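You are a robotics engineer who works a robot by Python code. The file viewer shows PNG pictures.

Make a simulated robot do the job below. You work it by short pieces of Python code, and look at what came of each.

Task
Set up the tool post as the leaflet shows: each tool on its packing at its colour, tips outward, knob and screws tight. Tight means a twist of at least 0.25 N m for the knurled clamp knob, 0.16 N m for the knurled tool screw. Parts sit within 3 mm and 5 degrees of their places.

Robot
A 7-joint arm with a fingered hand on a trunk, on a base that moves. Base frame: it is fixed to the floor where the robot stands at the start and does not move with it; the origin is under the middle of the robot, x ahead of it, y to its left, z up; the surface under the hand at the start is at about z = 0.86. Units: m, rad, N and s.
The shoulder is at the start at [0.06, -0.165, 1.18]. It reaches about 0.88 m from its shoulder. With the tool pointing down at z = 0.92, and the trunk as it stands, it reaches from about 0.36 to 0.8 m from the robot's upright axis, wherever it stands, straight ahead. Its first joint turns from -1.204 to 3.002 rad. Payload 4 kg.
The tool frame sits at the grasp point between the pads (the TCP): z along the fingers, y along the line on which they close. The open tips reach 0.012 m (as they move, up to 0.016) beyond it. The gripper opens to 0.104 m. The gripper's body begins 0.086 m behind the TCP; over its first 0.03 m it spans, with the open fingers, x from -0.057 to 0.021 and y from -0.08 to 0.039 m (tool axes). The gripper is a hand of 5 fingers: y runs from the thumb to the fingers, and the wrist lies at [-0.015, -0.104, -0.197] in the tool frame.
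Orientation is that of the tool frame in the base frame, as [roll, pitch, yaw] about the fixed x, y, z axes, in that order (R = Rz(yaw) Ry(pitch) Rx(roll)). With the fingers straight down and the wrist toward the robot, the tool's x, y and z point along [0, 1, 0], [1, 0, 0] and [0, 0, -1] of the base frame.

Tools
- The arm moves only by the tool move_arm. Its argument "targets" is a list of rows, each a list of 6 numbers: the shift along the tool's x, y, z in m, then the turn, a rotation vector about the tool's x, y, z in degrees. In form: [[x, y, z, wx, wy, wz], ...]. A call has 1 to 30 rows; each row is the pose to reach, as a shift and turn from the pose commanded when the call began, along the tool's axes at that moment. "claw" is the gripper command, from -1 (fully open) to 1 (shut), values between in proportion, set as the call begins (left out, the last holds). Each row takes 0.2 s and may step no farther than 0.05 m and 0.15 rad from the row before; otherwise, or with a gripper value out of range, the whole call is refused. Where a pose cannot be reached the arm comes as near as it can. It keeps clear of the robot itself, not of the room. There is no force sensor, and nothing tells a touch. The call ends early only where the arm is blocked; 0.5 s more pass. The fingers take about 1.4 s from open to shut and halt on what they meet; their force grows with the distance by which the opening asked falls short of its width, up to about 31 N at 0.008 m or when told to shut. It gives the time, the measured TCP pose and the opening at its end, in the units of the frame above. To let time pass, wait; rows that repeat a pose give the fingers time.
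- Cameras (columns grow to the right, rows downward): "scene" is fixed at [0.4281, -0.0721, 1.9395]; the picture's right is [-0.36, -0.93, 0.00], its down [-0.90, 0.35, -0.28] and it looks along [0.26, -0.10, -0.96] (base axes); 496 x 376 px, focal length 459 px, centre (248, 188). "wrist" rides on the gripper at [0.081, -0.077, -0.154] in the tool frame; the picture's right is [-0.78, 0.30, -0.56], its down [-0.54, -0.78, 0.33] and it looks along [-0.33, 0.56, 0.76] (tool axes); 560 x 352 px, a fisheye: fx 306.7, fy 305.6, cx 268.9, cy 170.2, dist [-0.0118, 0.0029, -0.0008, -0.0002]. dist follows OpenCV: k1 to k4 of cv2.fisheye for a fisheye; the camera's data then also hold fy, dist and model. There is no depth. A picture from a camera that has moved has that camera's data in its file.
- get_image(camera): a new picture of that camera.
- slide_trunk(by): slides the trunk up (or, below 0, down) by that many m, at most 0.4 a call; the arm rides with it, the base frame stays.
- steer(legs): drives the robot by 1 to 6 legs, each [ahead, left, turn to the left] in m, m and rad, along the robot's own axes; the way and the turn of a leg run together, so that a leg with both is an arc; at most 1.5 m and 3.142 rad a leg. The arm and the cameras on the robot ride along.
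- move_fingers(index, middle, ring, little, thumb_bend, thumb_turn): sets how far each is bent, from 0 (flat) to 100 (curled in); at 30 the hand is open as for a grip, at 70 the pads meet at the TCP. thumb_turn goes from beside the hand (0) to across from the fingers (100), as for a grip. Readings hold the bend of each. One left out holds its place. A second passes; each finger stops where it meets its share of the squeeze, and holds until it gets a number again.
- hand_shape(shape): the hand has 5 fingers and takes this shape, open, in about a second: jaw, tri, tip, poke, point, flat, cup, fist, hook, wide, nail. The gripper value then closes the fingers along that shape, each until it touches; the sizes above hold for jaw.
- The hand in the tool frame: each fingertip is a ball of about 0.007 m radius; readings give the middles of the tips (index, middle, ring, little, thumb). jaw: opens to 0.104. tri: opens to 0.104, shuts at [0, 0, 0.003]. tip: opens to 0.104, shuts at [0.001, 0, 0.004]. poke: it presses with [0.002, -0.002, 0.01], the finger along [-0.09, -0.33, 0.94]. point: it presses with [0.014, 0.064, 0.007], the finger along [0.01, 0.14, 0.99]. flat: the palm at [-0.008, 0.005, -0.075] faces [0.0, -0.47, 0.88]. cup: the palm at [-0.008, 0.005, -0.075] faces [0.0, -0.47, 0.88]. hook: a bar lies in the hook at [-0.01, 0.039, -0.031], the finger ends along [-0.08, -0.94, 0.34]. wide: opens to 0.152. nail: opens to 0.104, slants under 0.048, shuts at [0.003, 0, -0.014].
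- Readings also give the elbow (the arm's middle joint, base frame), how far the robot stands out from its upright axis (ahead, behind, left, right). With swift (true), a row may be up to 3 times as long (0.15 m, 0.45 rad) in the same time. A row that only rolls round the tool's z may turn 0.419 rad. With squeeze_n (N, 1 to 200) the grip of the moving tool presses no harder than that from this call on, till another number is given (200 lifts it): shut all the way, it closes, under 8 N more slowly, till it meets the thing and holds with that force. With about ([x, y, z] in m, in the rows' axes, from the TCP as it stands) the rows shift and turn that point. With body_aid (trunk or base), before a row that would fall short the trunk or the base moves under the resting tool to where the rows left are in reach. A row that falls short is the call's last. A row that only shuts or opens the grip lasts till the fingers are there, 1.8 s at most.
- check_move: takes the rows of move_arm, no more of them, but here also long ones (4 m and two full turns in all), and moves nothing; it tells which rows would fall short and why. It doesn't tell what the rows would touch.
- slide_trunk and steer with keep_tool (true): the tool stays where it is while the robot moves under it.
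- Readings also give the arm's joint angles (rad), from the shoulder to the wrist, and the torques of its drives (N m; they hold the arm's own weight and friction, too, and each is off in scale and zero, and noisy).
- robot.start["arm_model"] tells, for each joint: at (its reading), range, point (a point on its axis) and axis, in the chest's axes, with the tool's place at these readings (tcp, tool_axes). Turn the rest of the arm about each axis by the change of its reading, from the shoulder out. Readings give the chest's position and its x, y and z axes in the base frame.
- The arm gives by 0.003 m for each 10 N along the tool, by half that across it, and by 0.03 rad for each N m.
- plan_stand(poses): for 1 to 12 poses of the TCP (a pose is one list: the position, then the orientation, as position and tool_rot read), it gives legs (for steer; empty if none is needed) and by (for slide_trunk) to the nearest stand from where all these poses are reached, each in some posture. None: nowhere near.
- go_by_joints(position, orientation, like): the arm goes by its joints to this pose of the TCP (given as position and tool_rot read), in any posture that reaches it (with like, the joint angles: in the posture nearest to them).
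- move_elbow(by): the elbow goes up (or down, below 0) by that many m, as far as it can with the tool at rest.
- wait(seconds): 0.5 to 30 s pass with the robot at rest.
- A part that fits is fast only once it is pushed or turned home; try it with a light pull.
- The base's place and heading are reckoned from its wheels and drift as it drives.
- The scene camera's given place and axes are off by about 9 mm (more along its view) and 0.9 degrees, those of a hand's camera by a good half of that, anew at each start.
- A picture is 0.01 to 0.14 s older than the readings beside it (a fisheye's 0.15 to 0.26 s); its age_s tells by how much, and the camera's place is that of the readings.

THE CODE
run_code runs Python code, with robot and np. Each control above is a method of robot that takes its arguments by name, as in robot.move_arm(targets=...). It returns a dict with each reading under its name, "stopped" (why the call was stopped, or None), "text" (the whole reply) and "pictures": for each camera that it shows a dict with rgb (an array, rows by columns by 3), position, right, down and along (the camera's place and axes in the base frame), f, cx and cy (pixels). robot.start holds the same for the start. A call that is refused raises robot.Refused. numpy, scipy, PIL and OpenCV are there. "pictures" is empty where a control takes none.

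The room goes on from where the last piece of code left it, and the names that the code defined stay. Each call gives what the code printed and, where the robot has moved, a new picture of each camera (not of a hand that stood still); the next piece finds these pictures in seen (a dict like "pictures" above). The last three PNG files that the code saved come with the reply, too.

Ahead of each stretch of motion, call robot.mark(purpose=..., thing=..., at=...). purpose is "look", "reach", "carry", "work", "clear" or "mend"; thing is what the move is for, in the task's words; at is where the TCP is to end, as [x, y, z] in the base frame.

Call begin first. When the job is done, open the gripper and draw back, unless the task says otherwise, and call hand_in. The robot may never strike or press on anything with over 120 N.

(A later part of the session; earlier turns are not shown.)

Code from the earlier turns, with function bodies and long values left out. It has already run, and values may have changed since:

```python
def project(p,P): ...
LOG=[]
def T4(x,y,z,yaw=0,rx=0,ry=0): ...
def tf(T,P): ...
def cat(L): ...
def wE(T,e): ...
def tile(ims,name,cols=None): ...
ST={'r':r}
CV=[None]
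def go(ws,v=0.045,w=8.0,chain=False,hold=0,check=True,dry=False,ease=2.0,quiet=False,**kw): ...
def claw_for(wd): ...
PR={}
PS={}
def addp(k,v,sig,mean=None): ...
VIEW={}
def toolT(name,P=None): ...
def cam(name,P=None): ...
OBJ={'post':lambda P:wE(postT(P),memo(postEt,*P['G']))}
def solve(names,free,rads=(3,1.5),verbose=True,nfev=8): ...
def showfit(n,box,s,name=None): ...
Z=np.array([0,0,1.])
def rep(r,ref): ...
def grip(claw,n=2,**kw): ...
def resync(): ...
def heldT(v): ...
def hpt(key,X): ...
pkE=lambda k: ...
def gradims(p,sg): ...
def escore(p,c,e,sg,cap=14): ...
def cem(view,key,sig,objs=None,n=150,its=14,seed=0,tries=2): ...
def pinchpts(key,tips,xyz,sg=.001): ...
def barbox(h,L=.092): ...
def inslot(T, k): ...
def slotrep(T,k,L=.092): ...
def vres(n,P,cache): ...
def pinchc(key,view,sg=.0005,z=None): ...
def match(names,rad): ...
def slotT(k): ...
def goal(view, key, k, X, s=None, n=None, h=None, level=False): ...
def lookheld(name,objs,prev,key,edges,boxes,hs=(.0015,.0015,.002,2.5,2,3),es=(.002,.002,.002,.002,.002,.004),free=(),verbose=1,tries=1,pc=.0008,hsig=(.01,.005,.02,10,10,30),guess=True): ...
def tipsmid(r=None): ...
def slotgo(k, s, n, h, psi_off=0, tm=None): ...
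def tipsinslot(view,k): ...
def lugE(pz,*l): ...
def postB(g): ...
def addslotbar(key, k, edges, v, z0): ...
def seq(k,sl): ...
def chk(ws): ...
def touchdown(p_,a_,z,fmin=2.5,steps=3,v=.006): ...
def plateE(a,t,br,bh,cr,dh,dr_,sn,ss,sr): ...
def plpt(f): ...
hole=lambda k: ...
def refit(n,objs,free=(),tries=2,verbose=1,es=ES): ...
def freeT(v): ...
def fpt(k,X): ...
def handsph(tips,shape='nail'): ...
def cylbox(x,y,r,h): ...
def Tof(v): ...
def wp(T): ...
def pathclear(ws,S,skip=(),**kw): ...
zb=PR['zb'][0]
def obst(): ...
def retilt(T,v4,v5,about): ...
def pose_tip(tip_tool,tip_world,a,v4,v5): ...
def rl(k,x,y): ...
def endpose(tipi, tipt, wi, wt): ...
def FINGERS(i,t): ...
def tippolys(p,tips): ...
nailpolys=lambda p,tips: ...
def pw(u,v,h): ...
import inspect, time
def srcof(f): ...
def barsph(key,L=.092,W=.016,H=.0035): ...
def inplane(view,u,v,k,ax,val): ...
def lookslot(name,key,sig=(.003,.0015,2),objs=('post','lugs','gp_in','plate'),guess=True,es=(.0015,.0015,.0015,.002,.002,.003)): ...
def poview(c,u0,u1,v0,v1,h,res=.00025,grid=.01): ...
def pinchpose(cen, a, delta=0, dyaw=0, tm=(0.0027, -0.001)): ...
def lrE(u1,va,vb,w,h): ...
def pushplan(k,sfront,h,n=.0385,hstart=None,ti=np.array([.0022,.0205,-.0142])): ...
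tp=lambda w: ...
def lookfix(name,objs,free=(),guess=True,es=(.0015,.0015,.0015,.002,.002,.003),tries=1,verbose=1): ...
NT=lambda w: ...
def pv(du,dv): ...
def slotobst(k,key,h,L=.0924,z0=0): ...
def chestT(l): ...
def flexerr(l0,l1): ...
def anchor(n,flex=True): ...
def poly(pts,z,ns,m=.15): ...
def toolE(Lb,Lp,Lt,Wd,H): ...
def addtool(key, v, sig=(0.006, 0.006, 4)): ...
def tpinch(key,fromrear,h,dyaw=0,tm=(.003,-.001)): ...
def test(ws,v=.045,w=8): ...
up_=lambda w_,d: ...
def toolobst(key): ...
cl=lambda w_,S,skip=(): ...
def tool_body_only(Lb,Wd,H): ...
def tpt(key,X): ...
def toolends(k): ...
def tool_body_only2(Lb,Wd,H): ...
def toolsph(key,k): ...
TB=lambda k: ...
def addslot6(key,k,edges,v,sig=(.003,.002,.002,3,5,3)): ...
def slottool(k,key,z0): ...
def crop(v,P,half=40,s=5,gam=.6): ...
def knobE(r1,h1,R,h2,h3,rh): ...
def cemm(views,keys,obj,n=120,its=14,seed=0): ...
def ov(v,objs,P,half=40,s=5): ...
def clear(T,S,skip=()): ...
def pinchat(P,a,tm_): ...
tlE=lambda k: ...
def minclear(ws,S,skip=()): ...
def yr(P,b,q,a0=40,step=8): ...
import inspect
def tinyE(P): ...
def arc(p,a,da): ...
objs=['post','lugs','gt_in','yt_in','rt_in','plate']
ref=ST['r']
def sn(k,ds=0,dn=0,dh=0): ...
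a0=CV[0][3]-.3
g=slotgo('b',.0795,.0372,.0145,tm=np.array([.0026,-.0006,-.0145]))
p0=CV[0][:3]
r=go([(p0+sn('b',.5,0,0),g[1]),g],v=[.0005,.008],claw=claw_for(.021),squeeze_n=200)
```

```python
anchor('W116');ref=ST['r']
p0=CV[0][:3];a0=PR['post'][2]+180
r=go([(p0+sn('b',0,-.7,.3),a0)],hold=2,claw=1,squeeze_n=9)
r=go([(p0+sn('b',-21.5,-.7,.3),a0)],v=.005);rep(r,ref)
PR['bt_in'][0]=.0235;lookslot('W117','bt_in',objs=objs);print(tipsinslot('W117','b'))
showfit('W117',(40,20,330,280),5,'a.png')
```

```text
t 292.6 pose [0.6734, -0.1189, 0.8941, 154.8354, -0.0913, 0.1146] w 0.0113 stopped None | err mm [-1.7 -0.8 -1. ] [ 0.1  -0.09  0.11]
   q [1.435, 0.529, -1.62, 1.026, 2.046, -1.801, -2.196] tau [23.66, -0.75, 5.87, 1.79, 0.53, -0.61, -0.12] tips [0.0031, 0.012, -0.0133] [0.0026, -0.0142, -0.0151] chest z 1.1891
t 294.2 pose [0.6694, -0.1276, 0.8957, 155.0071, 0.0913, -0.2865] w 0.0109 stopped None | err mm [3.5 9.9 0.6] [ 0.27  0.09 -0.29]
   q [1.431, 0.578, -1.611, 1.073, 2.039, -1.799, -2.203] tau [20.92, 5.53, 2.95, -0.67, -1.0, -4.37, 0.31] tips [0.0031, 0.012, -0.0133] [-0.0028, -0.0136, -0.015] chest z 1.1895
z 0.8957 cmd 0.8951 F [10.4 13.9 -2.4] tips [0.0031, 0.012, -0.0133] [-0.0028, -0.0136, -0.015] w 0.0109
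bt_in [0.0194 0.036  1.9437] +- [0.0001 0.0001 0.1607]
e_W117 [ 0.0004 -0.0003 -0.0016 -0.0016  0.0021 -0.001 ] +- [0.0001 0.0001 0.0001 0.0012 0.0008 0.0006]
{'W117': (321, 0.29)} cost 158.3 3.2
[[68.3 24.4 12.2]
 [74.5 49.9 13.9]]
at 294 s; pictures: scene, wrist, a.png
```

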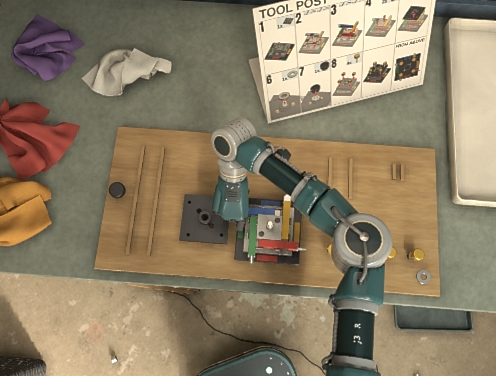

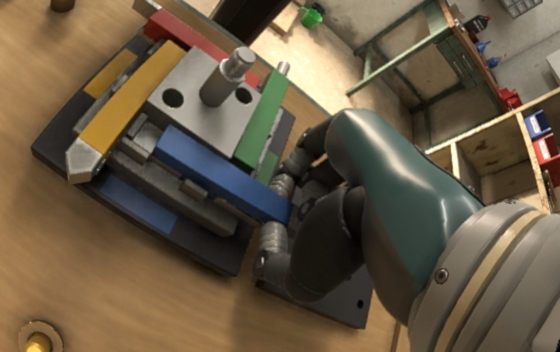

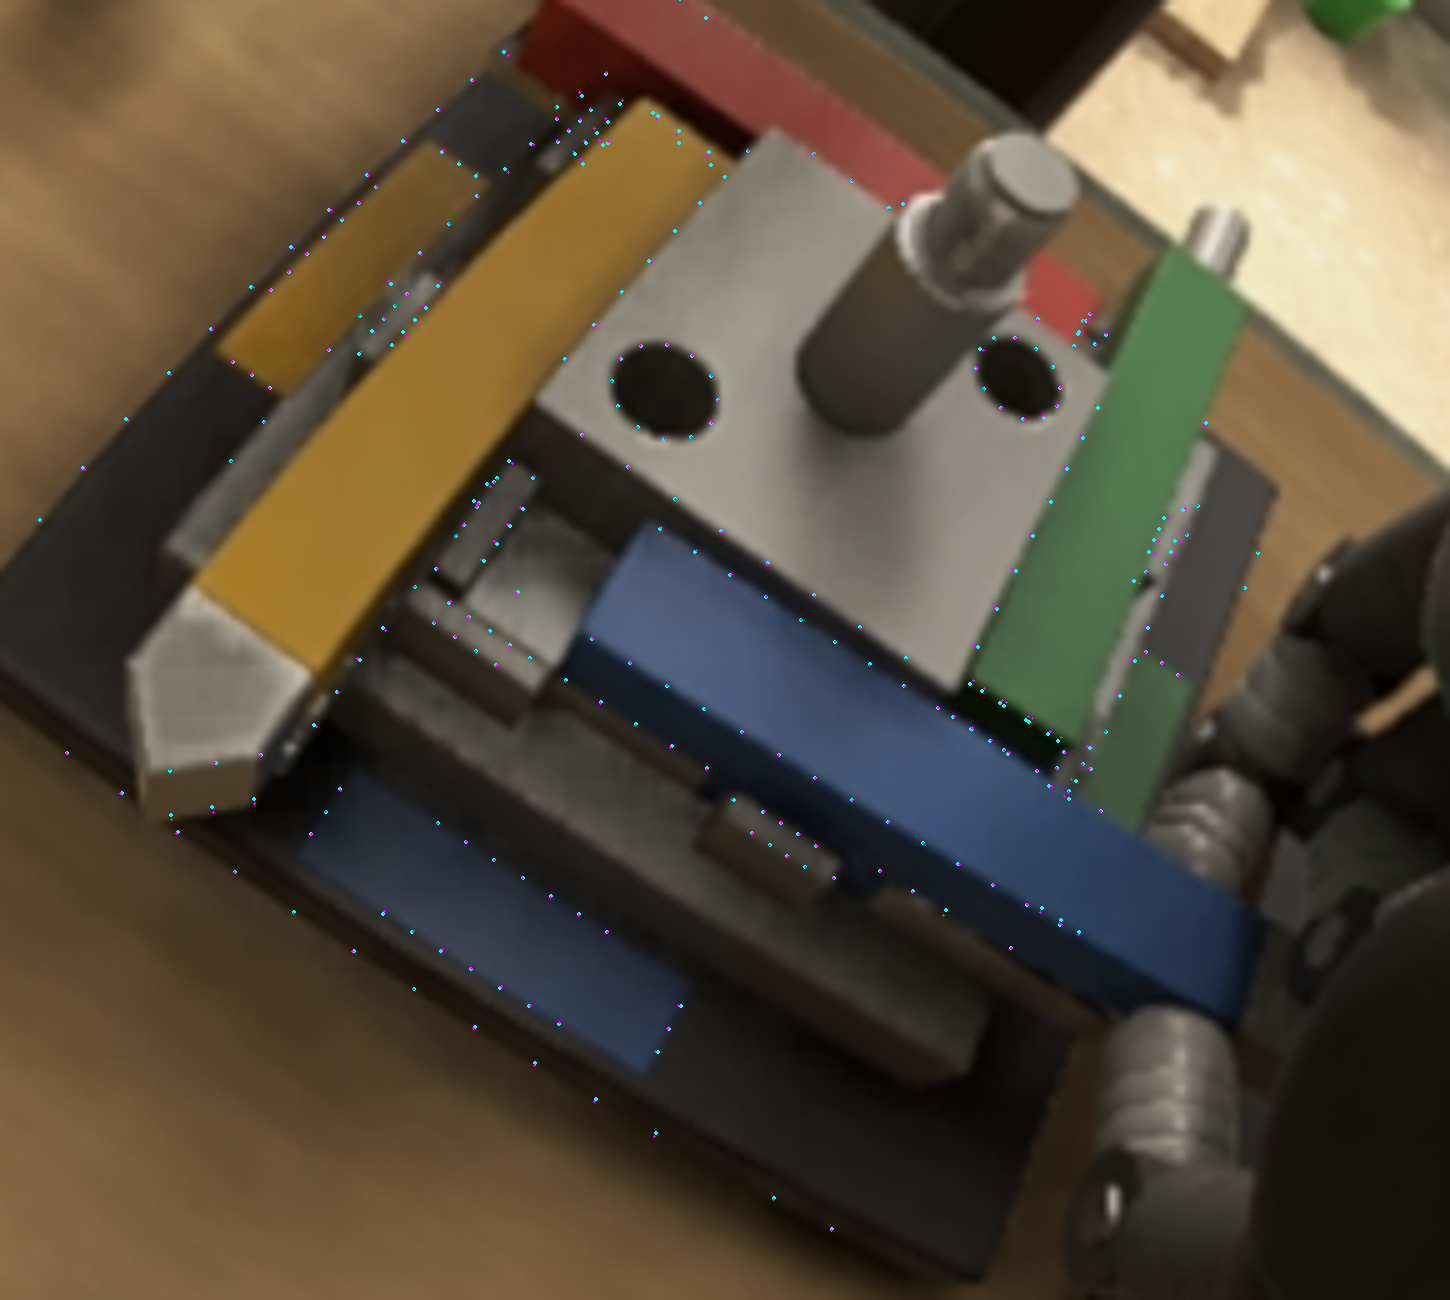

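```python
fe=flexerr(LOG[-2],LOG[-1]);print('flex',fe*1000)
robot.mark(purpose='mend',thing='blue tool',at=[float(x) for x in p0+sn('b',-21,0,0)])
tm_=np.array([.0028,-.001,-.0143])
g=slotgo('b',.0735,.0378,.0138,psi_off=-5,tm=tm_);g=(g[0]+fe,g[1]);print(g,CV[0])
r=go([g],v=.006,w=3);rep(r,ref)
PR['bt_in'][:]=[.0365,.0368,0];PS['bt_in']=(PR['bt_in'].copy(),PS['bt_in'][1]);lookslot('W118','bt_in',objs=objs);print(tipsinslot('W118','b'))
showfit('W118',(90,70,300,260),7,'a.png')
```

```text
flex [ 2.8911  1.9188 -0.2695]
(array([ 0.6762, -0.1224,  0.8948]), np.float64(149.73301487076407)) [  0.6659  -0.1375   0.8951 154.733    0.       0.    ]
t 295.2 pose [0.6714, -0.1278, 0.8949, 149.908, 0.034, -0.0] w 0.011 stopped None | err mm [-4.8 -5.4  0.1] [ 0.18  0.03 -0.  ]
   q [1.422, 0.574, -1.597, 1.054, 2.053, -1.773, -2.135] tau [21.36, 3.82, 4.38, -0.25, -0.65, -2.14, 0.1] tips [0.0031, 0.012, -0.0133] [-0.0008, -0.0127, -0.0172] chest z 1.1884
z 0.8949 cmd 0.8948 F [3.5 8.  0.5] tips [0.0031, 0.012, -0.0133] [-0.0008, -0.0127, -0.0172] w 0.011
bt_in [0.0367 0.0361 0.1536] +- [0.0001 0.0001 0.1902]
e_W118 [-0.0008 -0.0008  0.0009 -0.002  -0.0018 -0.0111] +- [0.0001 0.0001 0.0001 0.0012 0.0009 0.0007]
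{'W118': (309, 0.31)} cost 180.1 33.5
[[70.5 26.  12. ]
 [72.7 50.9 15.9]]
at 295 s; pictures: scene, wrist, a.png
```

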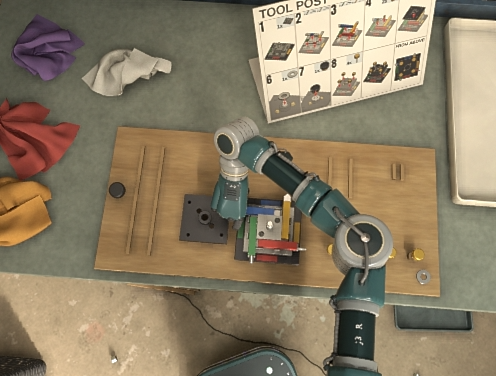

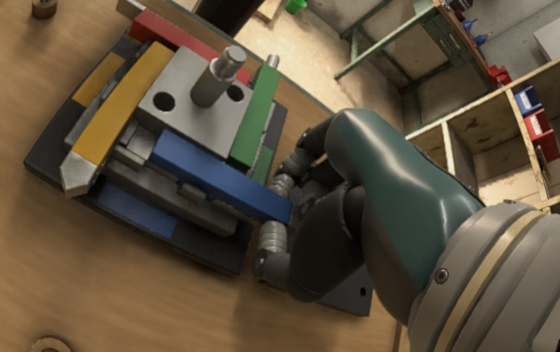

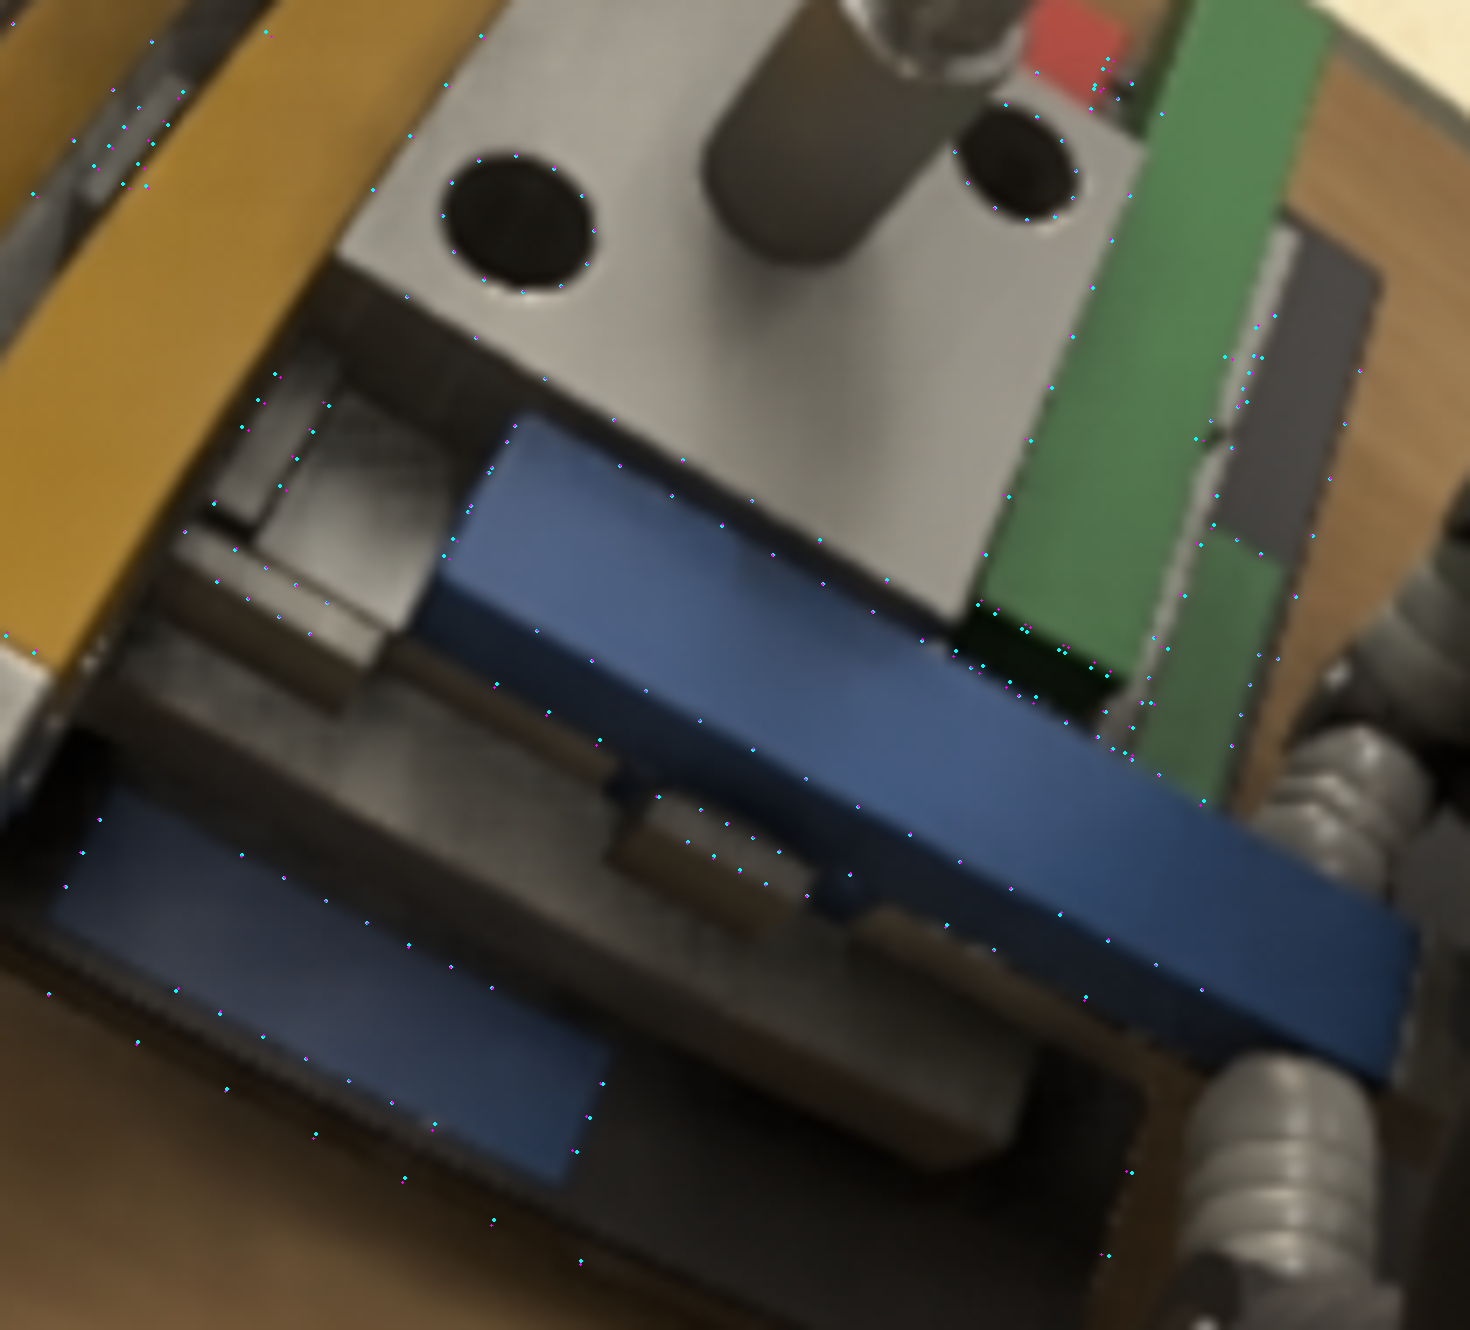

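```python
r=go([(CV[0][:3]+Z*.0035,CV[0][3]+2)],v=.003,w=3);rep(r,ref)
PS['bt_in']=(PR['bt_in'].copy(),PS['bt_in'][1]);lookslot('W119','bt_in',objs=objs,sig=(.004,.001,1.5));print(tipsinslot('W119','b'))
showfit('W119',(90,70,300,260),7,'a.png')
```

```text
t 296.7 pose [0.6743, -0.1254, 0.899, 151.1687, 0.1485, 0.1146] w 0.011 stopped None | err mm [-1.9 -3.   0.7] [-0.56  0.15  0.11]
   q [1.428, 0.56, -1.593, 1.04, 2.044, -1.789, -2.149] tau [25.57, -0.59, 6.46, 0.53, 0.25, -0.14, -0.15] tips [0.0033, 0.0116, -0.0135] [0.0038, -0.013, -0.0156] chest z 1.189
z 0.899 cmd 0.8983 F [-3.6  0.3 -1.1] tips [0.0033, 0.0116, -0.0135] [0.0038, -0.013, -0.0156] w 0.011
bt_in [ 0.0373  0.0357 -0.1325] +- [0.0001 0.0001 0.1944]
e_W119 [-0.     -0.0001  0.     -0.0008  0.0012  0.0003] +- [0.0001 0.0001 0.0001 0.0012 0.0009 0.0006]
{'W119': (313, 0.26)} cost 149.8 0.6
[[72.1 27.7 15.1]
 [70.2 52.3 17.3]]
at 297 s; pictures: scene, wrist, a.png
```

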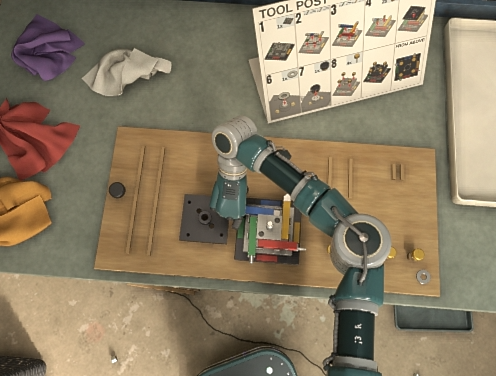

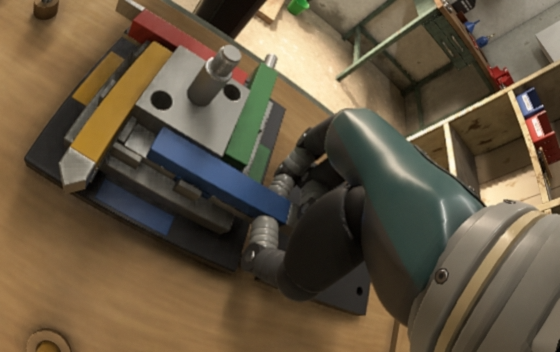

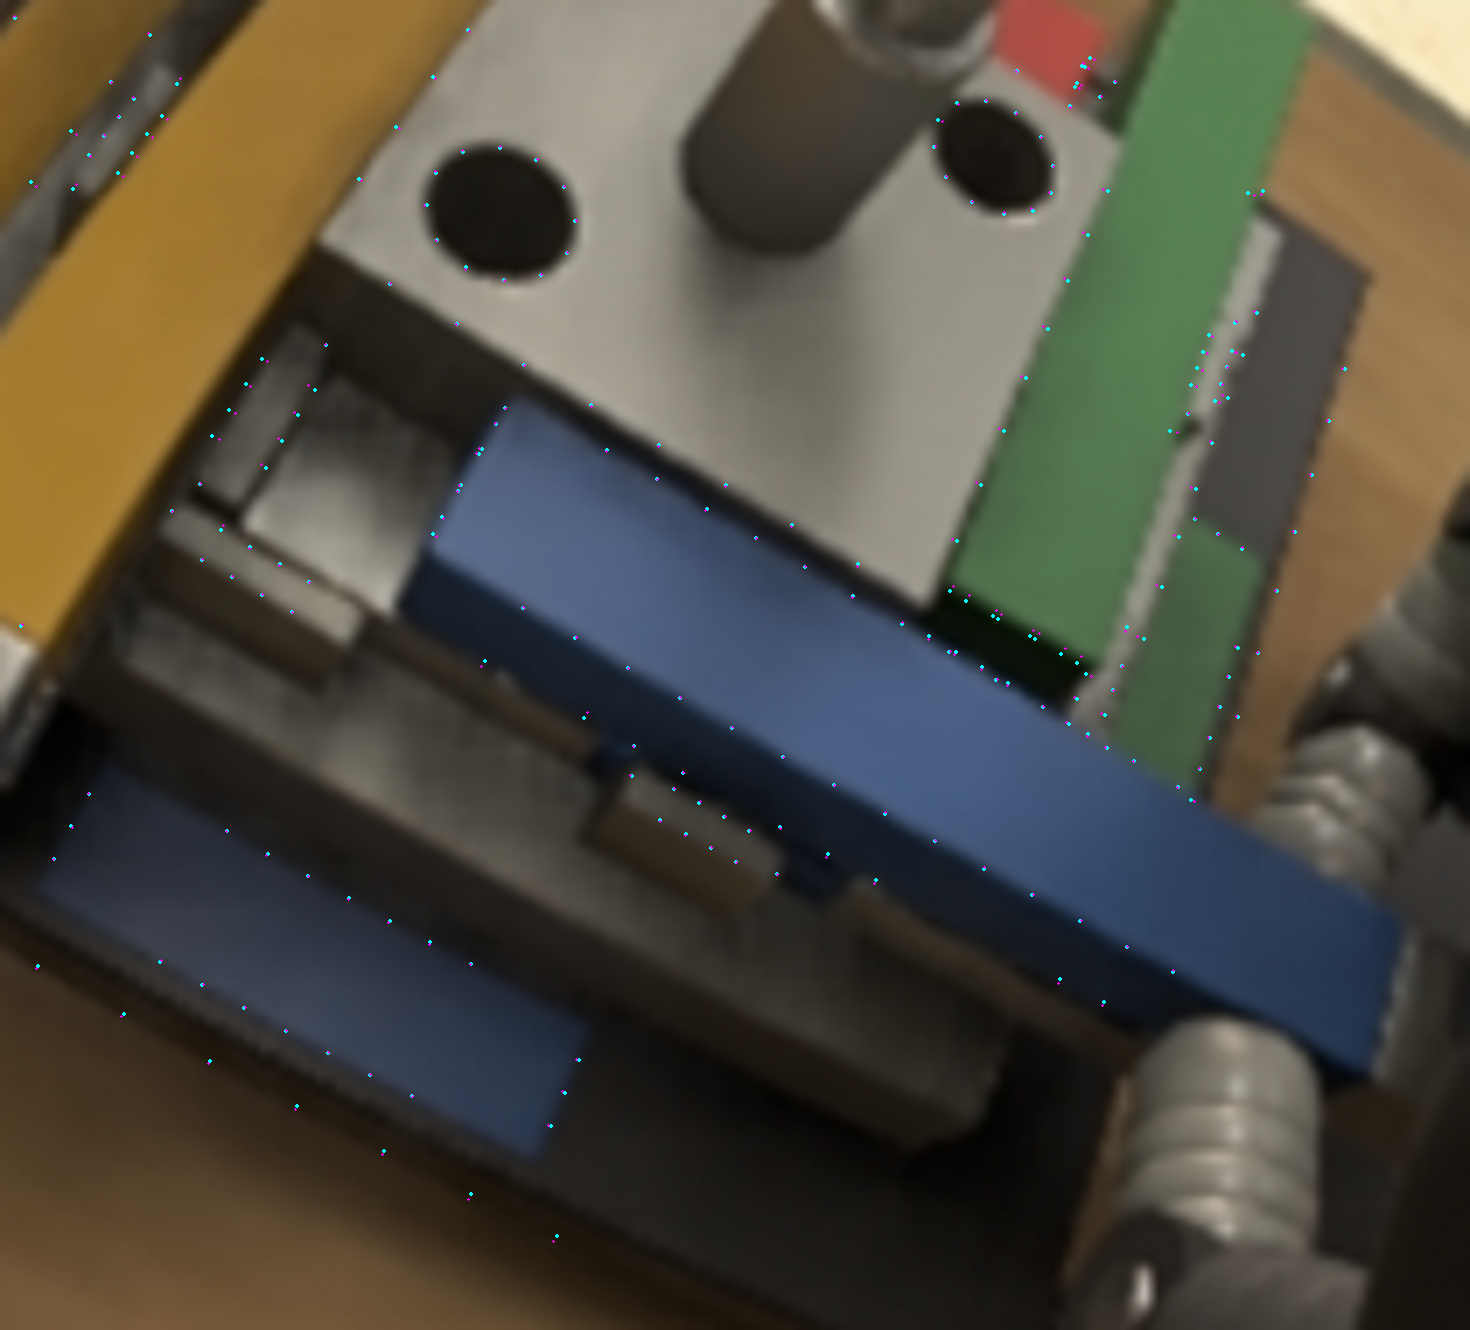

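```python
anchor('W119');p0=CV[0][:3]
robot.mark(purpose='work',thing='blue tool',at=[float(x) for x in p0+sn('b',-15,0,0)])
r=go([(p0+sn('b',-5,-.8,0),CV[0][3]),(p0+sn('b',-15,-1.8,0),CV[0][3]+1)],v=.004);rep(r,ref)
PR['bt_in'][:]=[.0235,.036,0];PS['bt_in']=(PR['bt_in'].copy(),PS['bt_in'][1]);lookslot('W120','bt_in',objs=objs,sig=(.004,.001,1.5));print(tipsinslot('W120','b'))
showfit('W120',(90,70,300,260),7,'a.png')
```

```text
t 298.5 pose [0.6678, -0.1409, 0.8994, 152.0856, 0.2058, 0.1719] w 0.0099 stopped None | err mm [ 0.3 -0.6  2.3] [-0.25  0.21  0.17]
   q [1.435, 0.595, -1.613, 1.072, 2.046, -1.789, -2.171] tau [22.42, -1.22, 5.78, 1.26, 0.38, -0.18, -0.19] tips [0.0033, 0.0116, -0.0135] [0.0027, -0.0142, -0.0153] chest z 1.1916
z 0.8994 cmd 0.8971 F [-1.1 -1.   2.7] tips [0.0033, 0.0116, -0.0135] [0.0027, -0.0142, -0.0153] w 0.0099
bt_in [ 0.0168  0.0359 -0.4109] +- [0.0001 0.0001 0.1683]
e_W120 [-0.0006 -0.0003 -0.0014  0.      0.0005  0.0006] +- [0.0001 0.0001 0.0001 0.0013 0.0009 0.0006]
{'W120': (304, 0.27)} cost 164.0 1.2
[[56.4 27.8 16.2]
 [55.8 53.6 18. ]]
at 299 s; pictures: scene, wrist, a.png
```

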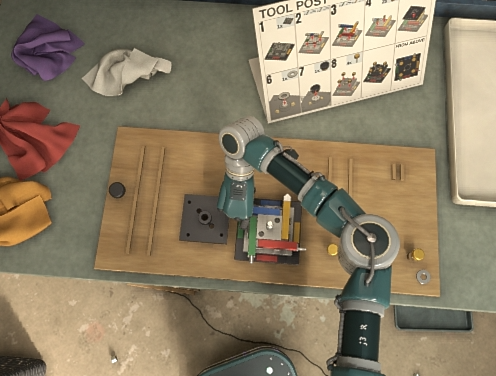

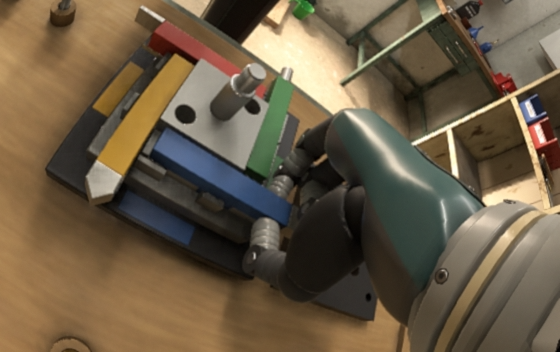

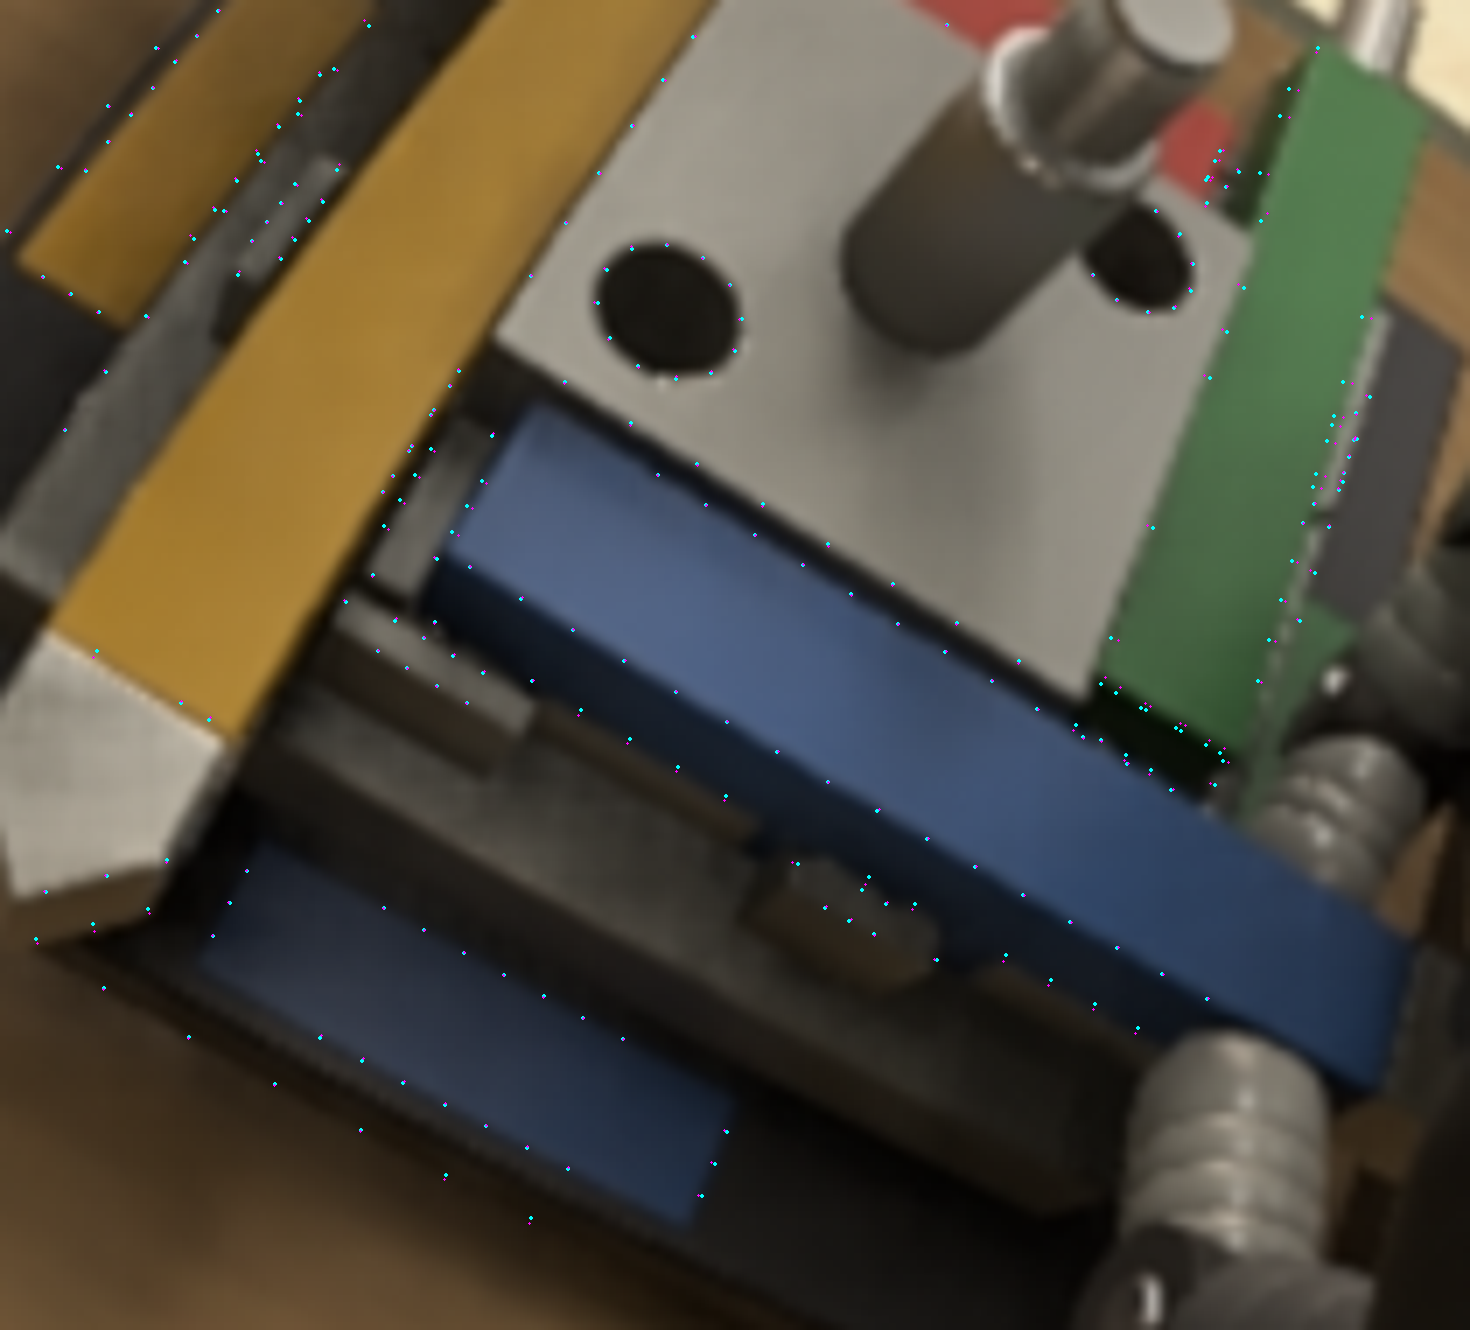

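```python
PR['bt_in'][:]=[.0235,.036,-.4];PS['bt_in']=(PR['bt_in'].copy(),PS['bt_in'][1]);solve(['W120'],['bt_in'],(2,1.5,1.2))
showfit('W120',(120,100,220,200),10,'a.png')
```

```text
bt_in [ 0.0234  0.0359 -0.437 ] +- [0.0001 0.0001 0.2076]
e_W120 [-0.0005 -0.0002 -0.0012 -0.0007  0.0013  0.0007] +- [0.0001 0.0001 0.0001 0.0013 0.0009 0.0006]
{'W120': (295, 0.28)} cost 149.2 1.5
at 299 s; pictures: a.png
```

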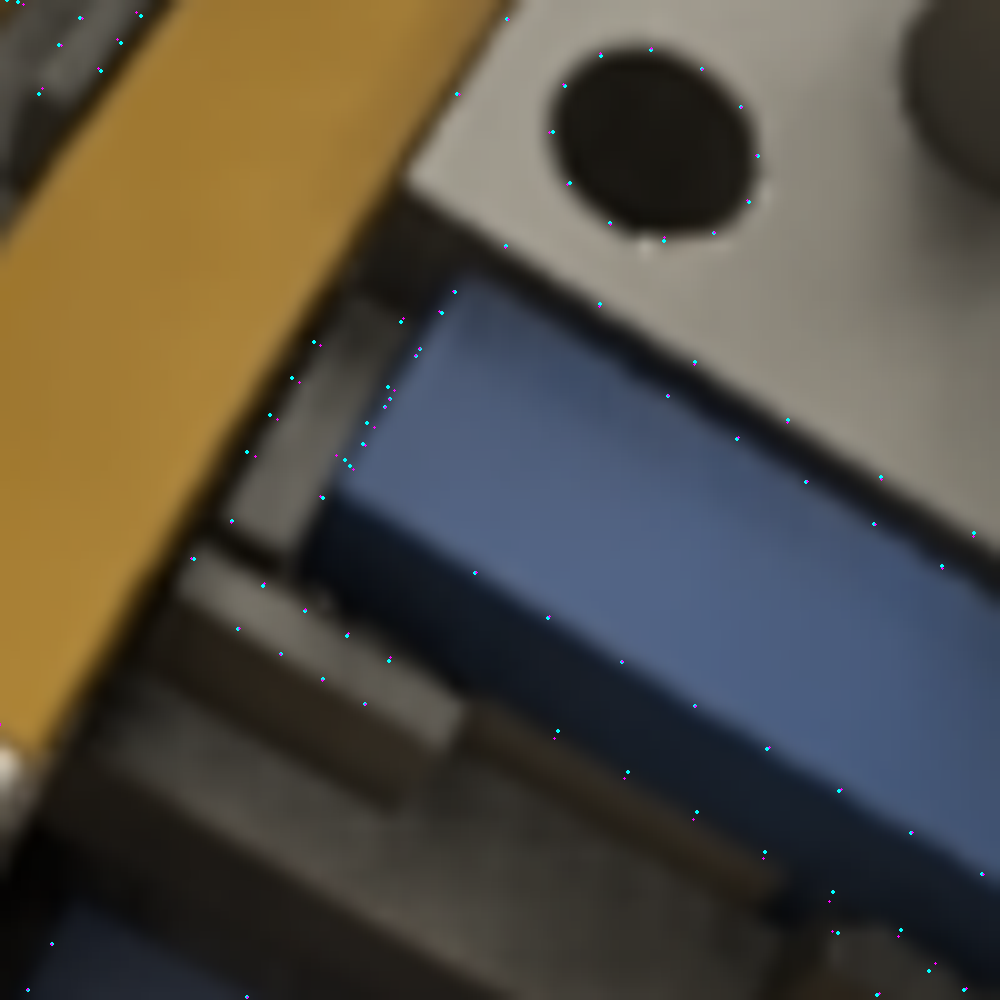

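```python
P1=np.array([.778,-.208,zb+.015]);P2=np.array([.753,-.263,zb+.015])
def vis(P,m=25):
    out=[]
    for v_ in VIEW:
        if VIEW[v_]['p'].get('model')!='fisheye': continue
        c=cam(v_);uv=project(c,P);d=np.linalg.norm(c['position']-P)
        if m<uv[0]<560-m and m<uv[1]<352-m and (P-c['position'])@c['along']>0:
            if uv[0]>240 and uv[1]>110 and (uv[0]>330 or uv[1]>150): continue
            out.append((round(d,3),v_,uv.round().astype(int).tolist()))
    return sorted(out)
print(vis(P1)[:30]);print(vis(P2)[:30])
```

```text
[(np.float64(0.151), 'W6', [202, 292]), (np.float64(0.152), 'W7', [201, 293]), (np.float64(0.155), 'W5', [198, 292]), (np.float64(0.171), 'W4', [185, 285]), (np.float64(0.177), 'W8', [185, 290]), (np.float64(0.19), 'W9', [178, 289]), (np.float64(0.215), 'W77', [175, 25]), (np.float64(0.245), 'W78', [159, 54]), (np.float64(0.269), 'W29', [81, 35]), (np.float64(0.27), 'W25', [107, 49]), (np.float64(0.279), 'W26', [105, 55]), (np.float64(0.281), 'W24', [104, 56]), (np.float64(0.356), 'W36', [378, 85]), (np.float64(0.359), 'W37', [371, 90]), (np.float64(0.361), 'W35', [372, 87]), (np.float64(0.366), 'W38', [364, 92]), (np.float64(0.508), 'W1', [240, 208]), (np.float64(0.533), 'W106', [304, 35]), (np.float64(0.669), 'W0', [192, 30])]
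[(np.float64(0.168), 'W69', [26, 303]), (np.float64(0.181), 'W77', [191, 101]), (np.float64(0.182), 'W33', [46, 134]), (np.float64(0.19), 'W76', [208, 93]), (np.float64(0.202), 'W75', [204, 75]), (np.float64(0.206), 'W31', [109, 60]), (np.float64(0.207), 'W30', [106, 62]), (np.float64(0.207), 'W34', [103, 64]), (np.float64(0.209), 'W113', [50, 315]), (np.float64(0.213), 'W78', [172, 123]), (np.float64(0.216), 'W74', [193, 84]), (np.float64(0.245), 'W29', [129, 78]), (np.float64(0.254), 'W27', [155, 33]), (np.float64(0.256), 'W25', [177, 49]), (np.float64(0.264), 'W26', [173, 56]), (np.float64(0.266), 'W24', [170, 57]), (np.float64(0.281), 'W32', [250, 47]), (np.float64(0.294), 'W11', [32, 34]), (np.float64(0.309), 'W10', [37, 48]), (np.float64(0.345), 'W41', [291, 47]), (np.float64(0.346), 'W42', [294, 46]), (np.float64(0.348), 'W90', [300, 52]), (np.float64(0.35), 'W89', [297, 51]), (np.float64(0.355), 'W40', [283, 53]), (np.float64(0.355), 'W88', [285, 52]), (np.float64(0.357), 'W87', [270, 41]), (np.float64(0.36), 'W23', [258, 46]), (np.float64(0.362), 'W39', [284, 51]), (np.float64(0.488), 'W106', [305, 58]), (np.float64(0.645), 'W0', [208, 51])]
at 299 s; pictures: none, as the robot has not moved
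```

```python
tile([crop(v_,P1,40,5) for v_ in('W6','W9','W77','W78')]+[crop(v_,P2,40,5) for v_ in('W69','W77','W33','W31','W113','W78','W29','W32')],'a.png',4)
```

```text
at 299 s; pictures: a.png
```

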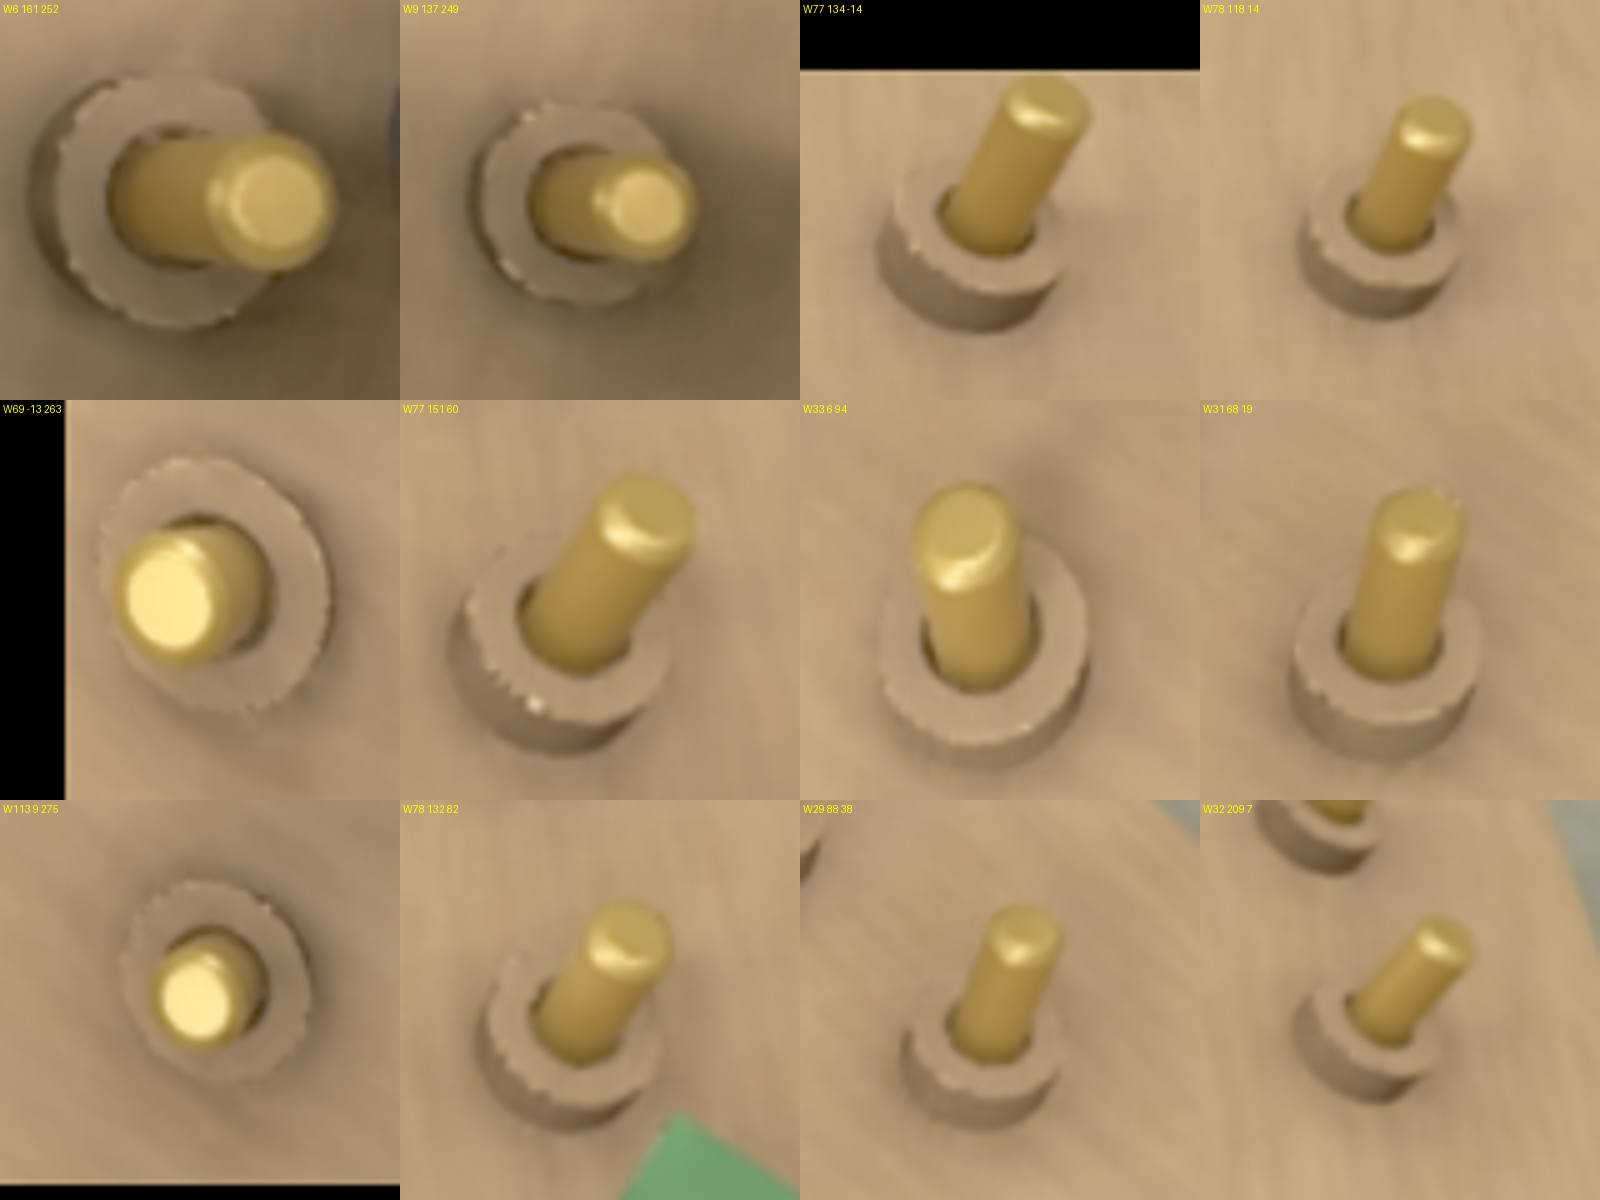

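```python
def revE(prof,cl,n=20,crease=(),skip=(),m=5,extra=(),occ=None,zmin=None):
    # solid of revolution, profile from the top rim outward and down; cl: the camera in its frame
    prof=np.array(prof,float);F=np.r_[[[0,prof[0,1]]],prof,[[0,prof[-1,1]]]];d=np.diff(F,axis=0);nn=np.c_[-d[:,1],d[:,0]];nn/=np.linalg.norm(nn,axis=1)[:,None]+1e-12
    ph=np.arctan2(cl[1],cl[0]);a=ph+(np.arange(n)+.5)*2*np.pi/n;N=np.c_[np.cos(a),np.sin(a),0*a];D=np.c_[-np.sin(a),np.cos(a),0*a];out=[]
    for i,(r_,z_) in enumerate(prof):
        if i in skip: continue
        P=N*r_+[0,0,z_];v=cl-P;vr=(v*N).sum(1);f1=vr*nn[i,0]+v[:,2]*nn[i,1];f2=vr*nn[i+1,0]+v[:,2]*nn[i+1,1]
        ok=(f1*f2<0)|((i in crease)&(f1>0)&(f2>0));out.append((P,D,N,np.where(ok,0,3)))
    for (r_,z_) in extra: out.append((N*r_+[0,0,z_],D,N,np.zeros(n,int)))
    dd=np.hypot(*cl[:2])
    for i in range(len(prof)-1):
        (r0,z0_),(r1,z1_)=prof[i],prof[i+1]
        if abs(r0-r1)<1e-7 and z0_-z1_>.003:
            for sg in(-1,1):
                b=ph+sg*np.arccos(min(1,r0/dd));Nn=np.array([np.cos(b),np.sin(b),0]);zz=np.linspace(z0_,z1_,m+2)[1:-1]
                out.append((Nn*r0+zz[:,None]*Z,np.tile(Z,(m,1)).astype(float),np.tile(Nn,(m,1)),np.full(m,0 if dd>3*r0 else 3)))
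    P,D,N,K=cat(out);v=cl-P;v/=np.linalg.norm(v,axis=1)[:,None]
    Q=P[:,None]+v[:,None]*np.linspace(.002,.07,35)[None,:,None];op=prof if occ is None else np.array(occ,float)
    rz=np.interp(Q[...,2],op[::-1,1]+np.arange(len(op))*1e-9,op[::-1,0],left=-1,right=-1)
    hid=((np.hypot(Q[...,0],Q[...,1])<rz-.0004)&(Q[...,2]<op[0,1]-.0003)).any(1)
    if zmin is not None: hid|=P[:,2]<zmin
    return P,D,N,np.where(hid,3,K)
REV={}
def rev(key,view):
    Tf,Ef=REV[key];nm=key+'@'+view
    def f(P):
        T=Tf(P,view);return wE(T,Ef(P,tf(np.linalg.inv(T),cam(view,P)['position'])))
    OBJ[nm]=f;return nm
addp('PG',[.005,.032,.0015,.011,.009,.0058],[.0005,.004,.0005,.001,.002,.0005])
def pinholdE(P,cl):
    r_,h,c_,R,hc,rb=P['PG'];return revE([(r_-c_,h),(r_,h-c_),(r_,hc),(R,hc),(R,0)],cl,crease=(3,),skip=(2,),extra=[(rb,hc)])
for k_,P_ in(('pin1',P1),('pin2',P2)):
    addp(k_,P_[:2],[.005,.005]);REV[k_]=((lambda k_:lambda P,v:T4(*P[k_],P['zb'][0],0))(k_),pinholdE)
def cemv(pairs,keys,n=100,its=12,seed=0,sig=None):
    rg=np.random.default_rng(seed);x0=np.concatenate([PR[k] for k in keys]);sig=np.concatenate([PS[k][1] for k in keys]) if sig is None else np.array(sig,float);ix=np.r_[0,np.cumsum([len(PR[k]) for k in keys])]
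    def un(x):
        P=dict(PR)
        for i,k in enumerate(keys): P[k]=x[ix[i]:ix[i+1]]
        return P
    def f(x,sg):
        P=un(x);return sum(escore(VIEW[v]['p'],cam(v,P),OBJ[o](P),sg) for v,o in pairs)-(((x-x0)/(sig+1e-12))**2).sum()
    mu=x0.copy();Cv=np.diag(sig**2+1e-18)
    for it in range(its):
        X=rg.multivariate_normal(mu,Cv,n,method='cholesky');sg=2.0 if it<3 else(1.3 if it<8 else .8);sc_=np.array([f(x,sg) for x in X]);E=X[np.argsort(-sc_)[:n//7]]
        Cv=0.35*Cv+0.65*((E-mu).T@(E-mu))/len(E)+1e-18*np.eye(len(mu));mu=E.mean(0)
    PR.update(un(mu));return round(f(mu,.8),1),mu.round(4)
t0=time.time()
pa=[(v_,rev('pin1',v_)) for v_ in('W6','W9','W78')];pb=[(v_,rev('pin2',v_)) for v_ in('W69','W33','W31','W78','W29')]
print(cemv(pa+pb,['pin1','pin2','PG'],n=90,its=14,sig=[.003]*4+[.0003,.003,.0002,.0007,.0015,.0003]),time.time()-t0)
tile([ov(v_,[o_],P1,40,5) for v_,o_ in pa]+[ov(v_,[o_],P2,40,5) for v_,o_ in pb],'a.png',4)
```

```text
(np.float64(241.6), array([ 0.7787, -0.2072,  0.7512, -0.2619,  0.0051,  0.034 ,  0.0013,  0.0072,  0.0095,  0.0066])) 55.52519726753235
at 299 s; pictures: a.png
```

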